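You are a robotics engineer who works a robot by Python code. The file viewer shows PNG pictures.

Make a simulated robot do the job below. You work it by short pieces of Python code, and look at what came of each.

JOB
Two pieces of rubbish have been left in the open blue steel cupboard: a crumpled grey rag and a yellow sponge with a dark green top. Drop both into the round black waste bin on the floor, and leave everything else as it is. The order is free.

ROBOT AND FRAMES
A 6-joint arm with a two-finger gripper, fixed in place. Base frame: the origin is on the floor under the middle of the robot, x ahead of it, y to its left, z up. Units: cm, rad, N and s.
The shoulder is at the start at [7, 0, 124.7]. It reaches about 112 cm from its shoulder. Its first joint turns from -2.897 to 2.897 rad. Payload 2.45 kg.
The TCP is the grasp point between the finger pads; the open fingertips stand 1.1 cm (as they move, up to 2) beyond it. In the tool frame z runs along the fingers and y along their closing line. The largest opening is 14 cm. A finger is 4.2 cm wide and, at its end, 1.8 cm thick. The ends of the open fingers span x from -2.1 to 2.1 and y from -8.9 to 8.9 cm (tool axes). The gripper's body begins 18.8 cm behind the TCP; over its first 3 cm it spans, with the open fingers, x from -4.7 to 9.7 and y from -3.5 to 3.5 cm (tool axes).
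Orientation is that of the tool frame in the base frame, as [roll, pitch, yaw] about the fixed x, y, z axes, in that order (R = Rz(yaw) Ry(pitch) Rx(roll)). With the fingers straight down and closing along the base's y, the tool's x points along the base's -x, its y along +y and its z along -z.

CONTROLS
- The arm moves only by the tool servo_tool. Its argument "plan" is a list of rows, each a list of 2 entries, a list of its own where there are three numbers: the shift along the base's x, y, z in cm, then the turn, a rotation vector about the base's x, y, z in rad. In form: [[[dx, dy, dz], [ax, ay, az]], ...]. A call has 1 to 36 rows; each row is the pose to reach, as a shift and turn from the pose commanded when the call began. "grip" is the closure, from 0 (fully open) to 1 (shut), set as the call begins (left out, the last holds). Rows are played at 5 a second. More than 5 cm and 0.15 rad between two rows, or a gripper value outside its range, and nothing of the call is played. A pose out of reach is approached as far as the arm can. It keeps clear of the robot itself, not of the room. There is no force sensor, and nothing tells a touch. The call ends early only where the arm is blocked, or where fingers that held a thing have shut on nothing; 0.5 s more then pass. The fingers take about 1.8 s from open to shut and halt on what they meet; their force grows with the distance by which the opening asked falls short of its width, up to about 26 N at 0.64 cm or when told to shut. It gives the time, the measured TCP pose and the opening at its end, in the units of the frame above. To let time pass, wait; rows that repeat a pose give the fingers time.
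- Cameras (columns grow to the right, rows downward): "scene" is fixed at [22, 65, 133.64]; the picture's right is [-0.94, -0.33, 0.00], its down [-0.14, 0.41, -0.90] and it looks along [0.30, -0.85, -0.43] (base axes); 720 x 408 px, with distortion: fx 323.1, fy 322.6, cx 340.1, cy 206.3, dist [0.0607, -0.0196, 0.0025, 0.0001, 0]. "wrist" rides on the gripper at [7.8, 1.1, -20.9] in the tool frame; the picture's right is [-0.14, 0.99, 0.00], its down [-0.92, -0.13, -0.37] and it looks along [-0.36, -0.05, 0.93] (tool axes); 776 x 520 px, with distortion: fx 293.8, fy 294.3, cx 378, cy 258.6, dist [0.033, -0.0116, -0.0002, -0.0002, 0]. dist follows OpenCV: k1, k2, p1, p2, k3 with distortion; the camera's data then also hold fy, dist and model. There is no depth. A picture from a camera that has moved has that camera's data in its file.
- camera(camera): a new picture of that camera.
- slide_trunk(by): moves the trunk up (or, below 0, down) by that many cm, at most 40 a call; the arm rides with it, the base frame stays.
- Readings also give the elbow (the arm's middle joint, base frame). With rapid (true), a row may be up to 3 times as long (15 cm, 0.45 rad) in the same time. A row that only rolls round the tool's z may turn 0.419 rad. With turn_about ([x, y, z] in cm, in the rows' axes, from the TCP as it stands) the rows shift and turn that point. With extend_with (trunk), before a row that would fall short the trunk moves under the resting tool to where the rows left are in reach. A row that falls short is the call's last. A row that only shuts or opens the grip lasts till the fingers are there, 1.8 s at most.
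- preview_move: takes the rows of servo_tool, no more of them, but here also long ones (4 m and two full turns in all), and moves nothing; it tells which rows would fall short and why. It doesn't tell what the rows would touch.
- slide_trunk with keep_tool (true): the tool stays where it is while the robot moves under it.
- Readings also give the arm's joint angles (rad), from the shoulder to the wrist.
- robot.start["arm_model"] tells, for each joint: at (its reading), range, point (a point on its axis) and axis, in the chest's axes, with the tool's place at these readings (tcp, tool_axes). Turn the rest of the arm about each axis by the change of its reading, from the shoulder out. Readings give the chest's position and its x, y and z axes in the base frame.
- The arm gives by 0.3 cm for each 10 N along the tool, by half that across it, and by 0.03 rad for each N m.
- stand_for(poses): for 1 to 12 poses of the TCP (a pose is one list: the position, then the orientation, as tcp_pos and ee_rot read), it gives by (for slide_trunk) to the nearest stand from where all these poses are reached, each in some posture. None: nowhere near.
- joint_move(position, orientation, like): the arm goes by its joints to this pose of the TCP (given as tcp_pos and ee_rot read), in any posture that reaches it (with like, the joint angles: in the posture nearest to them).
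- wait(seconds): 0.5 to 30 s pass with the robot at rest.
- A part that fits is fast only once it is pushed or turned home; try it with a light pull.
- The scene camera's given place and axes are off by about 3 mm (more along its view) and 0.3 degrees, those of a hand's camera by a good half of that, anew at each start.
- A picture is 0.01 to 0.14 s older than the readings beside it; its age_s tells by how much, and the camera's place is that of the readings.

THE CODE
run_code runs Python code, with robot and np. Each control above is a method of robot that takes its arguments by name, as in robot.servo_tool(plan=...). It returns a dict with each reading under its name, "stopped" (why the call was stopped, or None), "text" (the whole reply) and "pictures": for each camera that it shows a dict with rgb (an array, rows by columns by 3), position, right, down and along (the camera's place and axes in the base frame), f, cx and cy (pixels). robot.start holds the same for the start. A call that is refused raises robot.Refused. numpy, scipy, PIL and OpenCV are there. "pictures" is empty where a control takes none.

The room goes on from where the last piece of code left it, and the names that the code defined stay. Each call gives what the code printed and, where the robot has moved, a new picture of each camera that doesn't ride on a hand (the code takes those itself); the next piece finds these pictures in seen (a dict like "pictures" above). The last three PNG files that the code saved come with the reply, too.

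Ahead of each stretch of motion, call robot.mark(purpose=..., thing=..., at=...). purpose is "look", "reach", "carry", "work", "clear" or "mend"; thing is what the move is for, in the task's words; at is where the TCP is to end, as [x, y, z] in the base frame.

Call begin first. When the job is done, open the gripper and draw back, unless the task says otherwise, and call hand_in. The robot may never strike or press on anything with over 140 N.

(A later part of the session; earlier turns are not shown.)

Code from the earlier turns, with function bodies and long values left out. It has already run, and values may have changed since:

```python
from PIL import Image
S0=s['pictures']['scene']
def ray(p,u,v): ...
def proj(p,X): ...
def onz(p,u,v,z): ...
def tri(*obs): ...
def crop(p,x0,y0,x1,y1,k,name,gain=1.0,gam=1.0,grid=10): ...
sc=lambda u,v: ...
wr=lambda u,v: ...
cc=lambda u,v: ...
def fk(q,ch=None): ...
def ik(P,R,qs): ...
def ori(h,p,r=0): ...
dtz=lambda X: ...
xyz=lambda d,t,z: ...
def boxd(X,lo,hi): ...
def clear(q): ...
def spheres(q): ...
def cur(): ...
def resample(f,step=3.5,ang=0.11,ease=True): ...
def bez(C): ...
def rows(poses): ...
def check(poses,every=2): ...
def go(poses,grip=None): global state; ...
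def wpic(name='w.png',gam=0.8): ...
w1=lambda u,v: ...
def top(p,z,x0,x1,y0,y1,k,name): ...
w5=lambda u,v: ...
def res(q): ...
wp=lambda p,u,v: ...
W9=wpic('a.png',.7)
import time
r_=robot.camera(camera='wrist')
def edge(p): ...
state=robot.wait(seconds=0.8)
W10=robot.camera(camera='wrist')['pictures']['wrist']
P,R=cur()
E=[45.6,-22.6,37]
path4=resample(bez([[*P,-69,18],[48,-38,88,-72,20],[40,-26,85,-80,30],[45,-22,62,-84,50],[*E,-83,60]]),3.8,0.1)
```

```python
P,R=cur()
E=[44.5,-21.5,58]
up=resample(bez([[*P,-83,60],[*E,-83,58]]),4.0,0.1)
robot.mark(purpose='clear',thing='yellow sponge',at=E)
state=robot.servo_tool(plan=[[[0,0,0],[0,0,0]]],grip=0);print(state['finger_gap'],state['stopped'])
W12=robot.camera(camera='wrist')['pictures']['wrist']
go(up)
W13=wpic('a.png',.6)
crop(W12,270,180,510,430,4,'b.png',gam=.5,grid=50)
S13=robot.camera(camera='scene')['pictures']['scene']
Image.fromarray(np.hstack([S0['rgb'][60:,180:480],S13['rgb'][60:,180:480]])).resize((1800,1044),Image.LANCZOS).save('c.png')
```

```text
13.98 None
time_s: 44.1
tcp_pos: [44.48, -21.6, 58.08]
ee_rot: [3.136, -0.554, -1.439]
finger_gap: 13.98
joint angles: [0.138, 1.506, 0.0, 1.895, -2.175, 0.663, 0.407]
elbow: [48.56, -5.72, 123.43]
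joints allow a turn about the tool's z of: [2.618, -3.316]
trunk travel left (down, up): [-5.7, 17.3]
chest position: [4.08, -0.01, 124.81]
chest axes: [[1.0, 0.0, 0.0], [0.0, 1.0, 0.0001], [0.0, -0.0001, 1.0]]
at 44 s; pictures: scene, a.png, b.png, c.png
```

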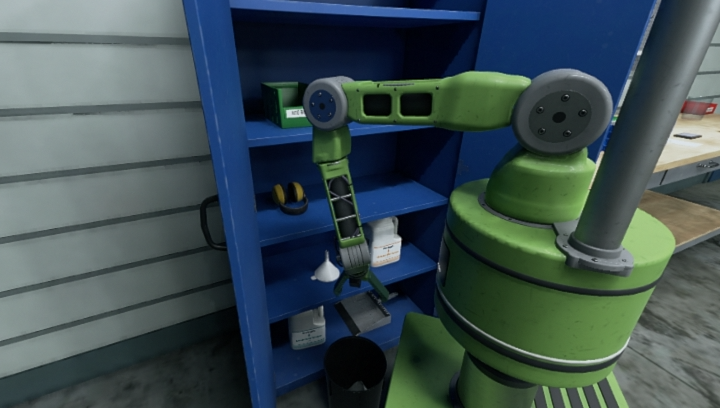

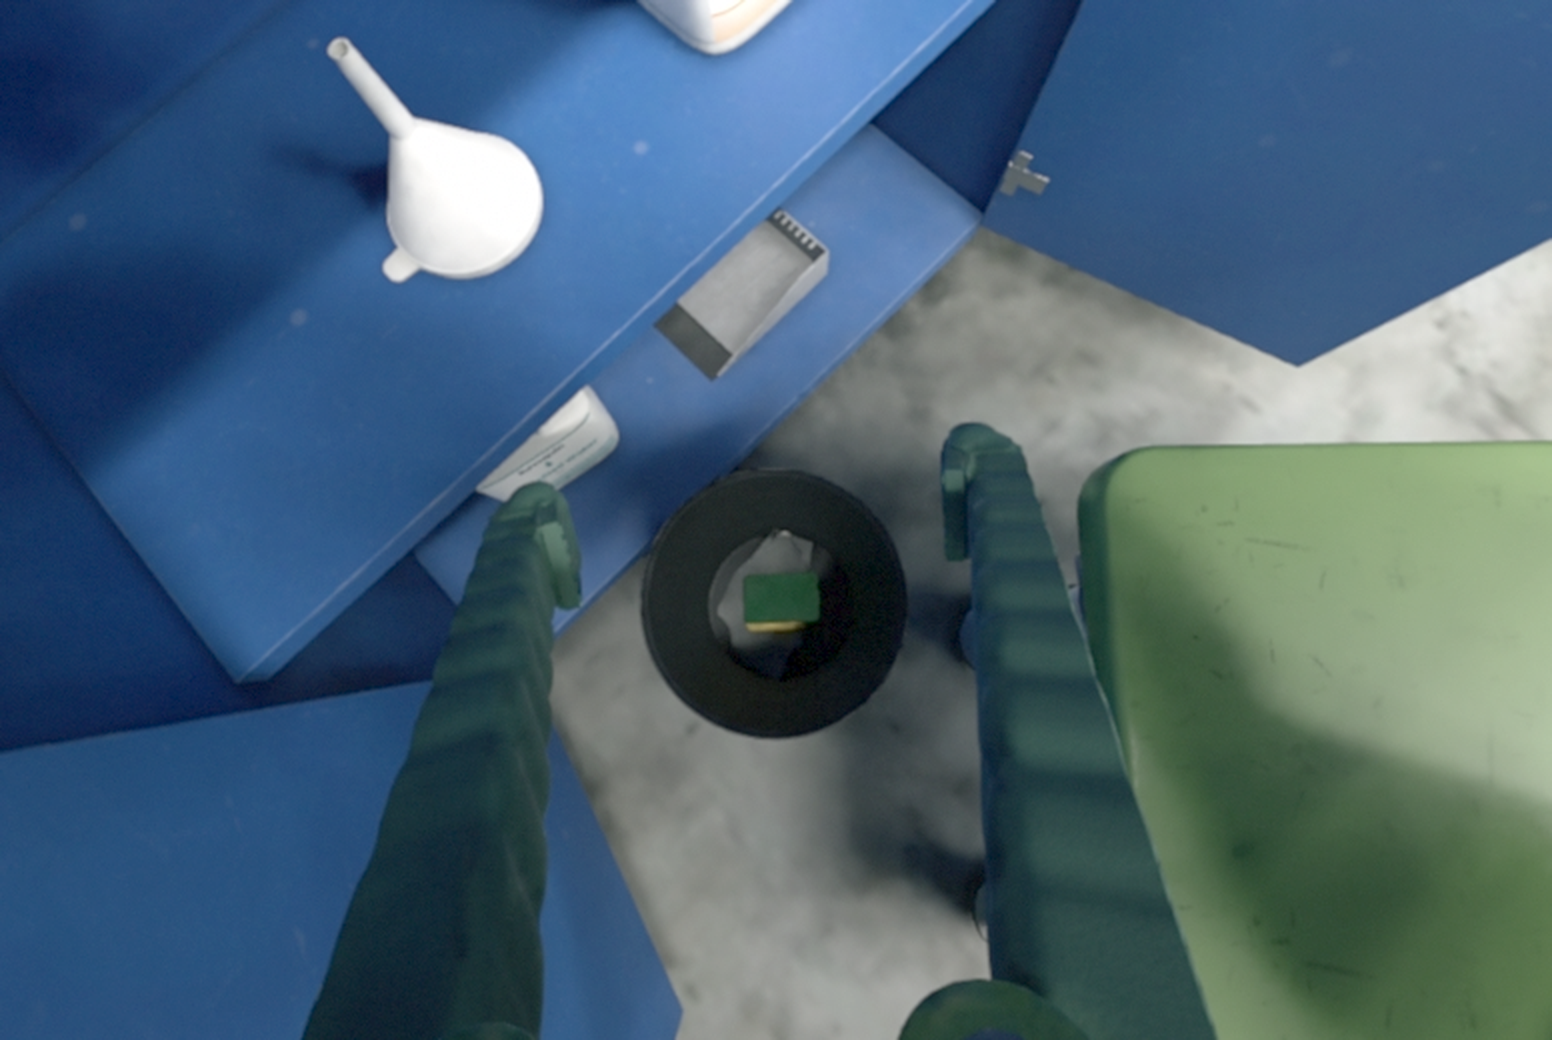

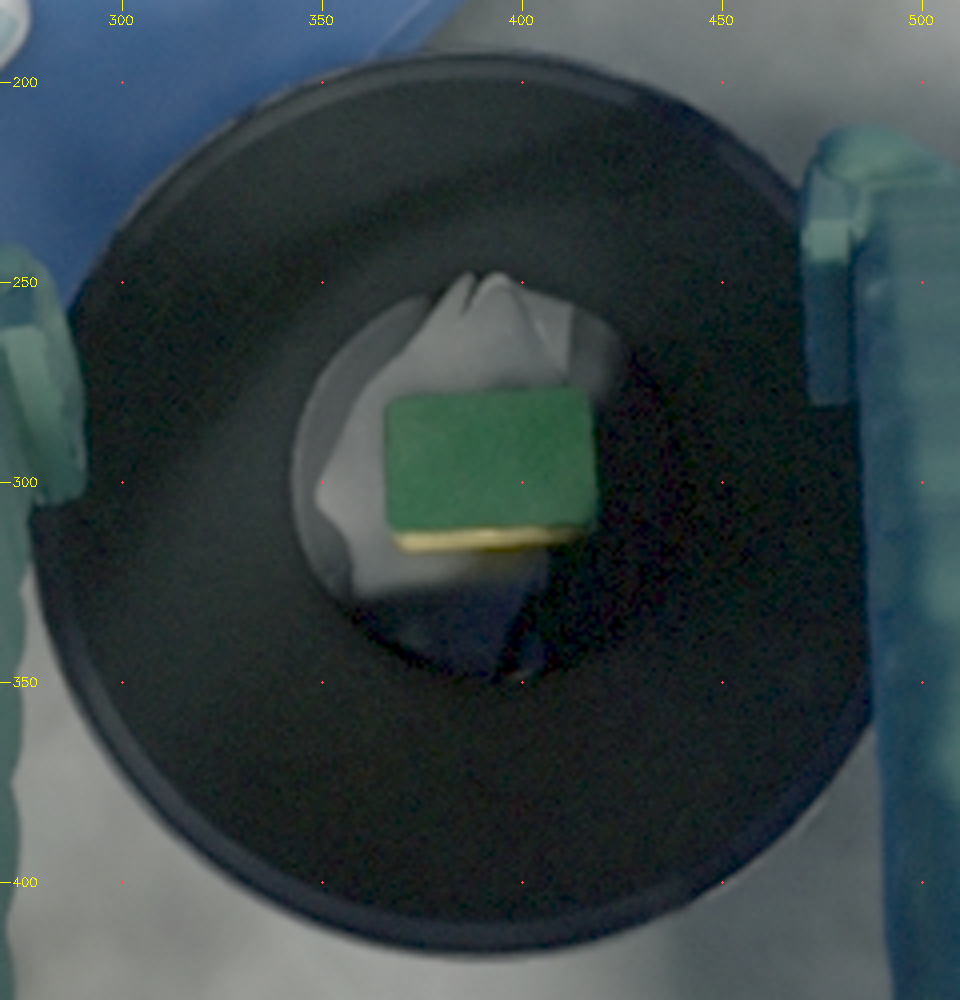

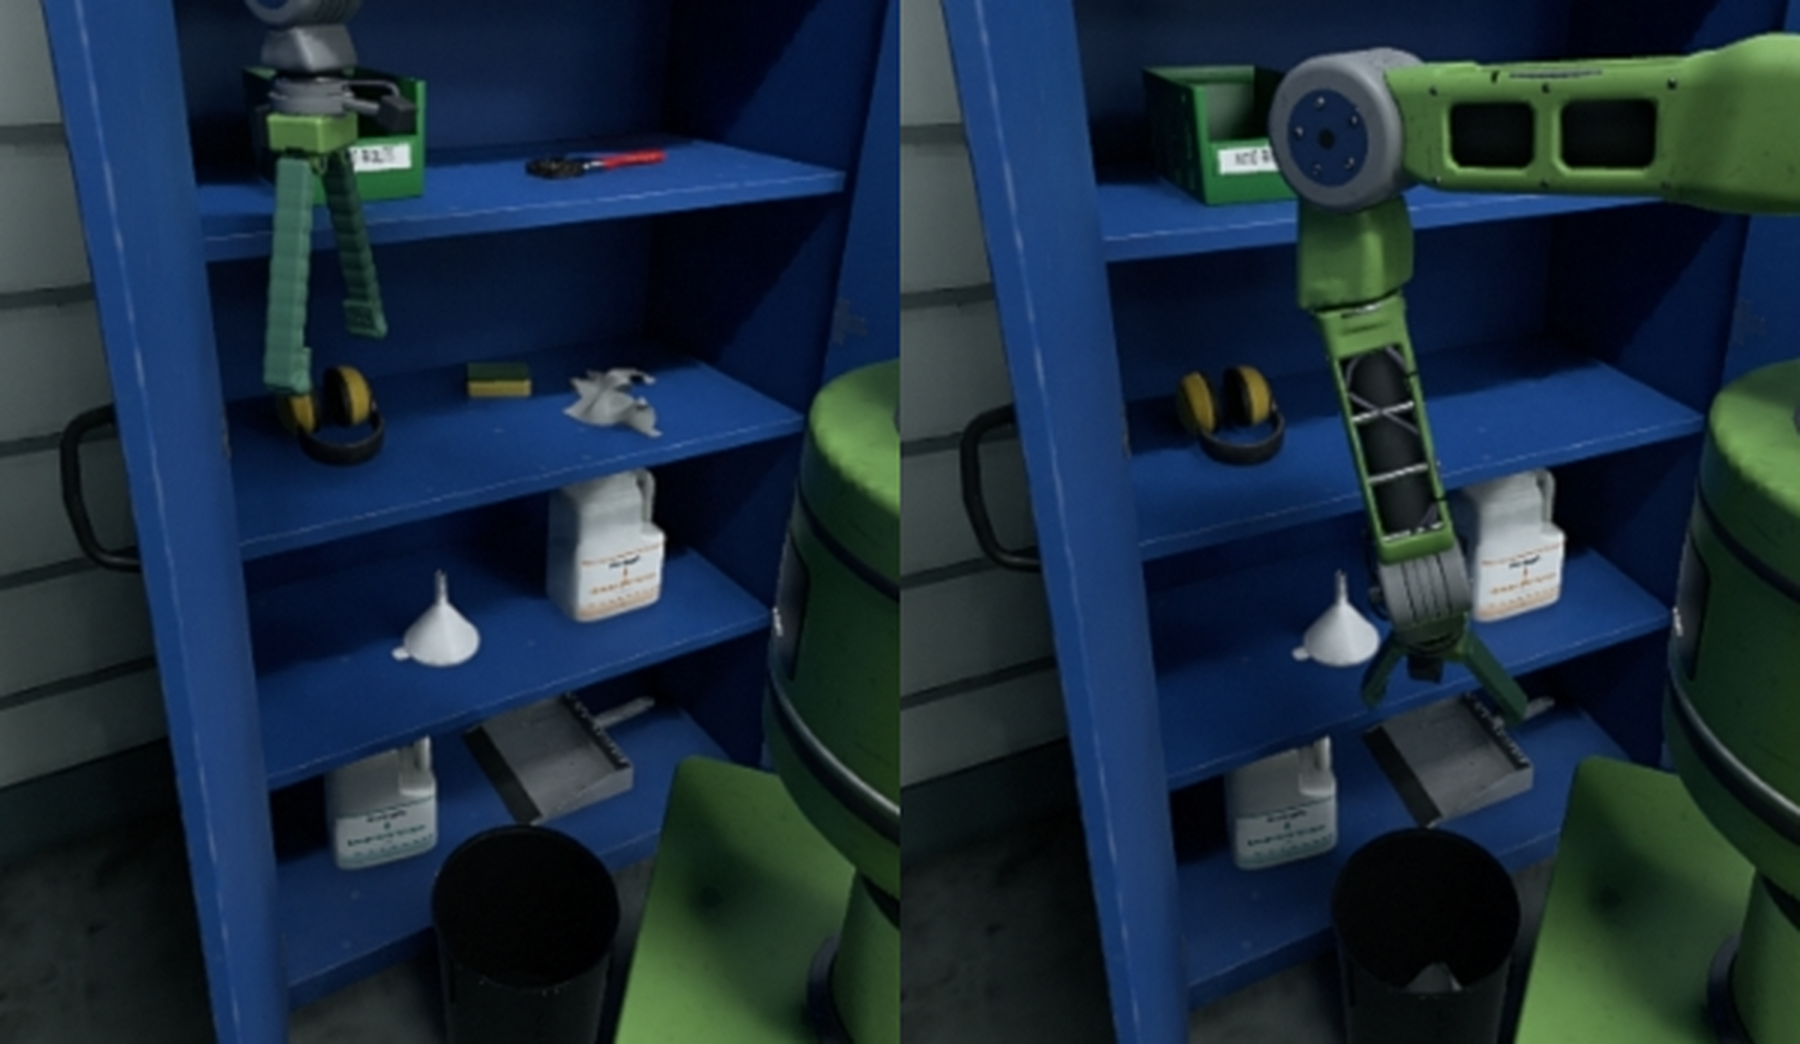

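Request:
hand_in()

```text
Handed in.
```

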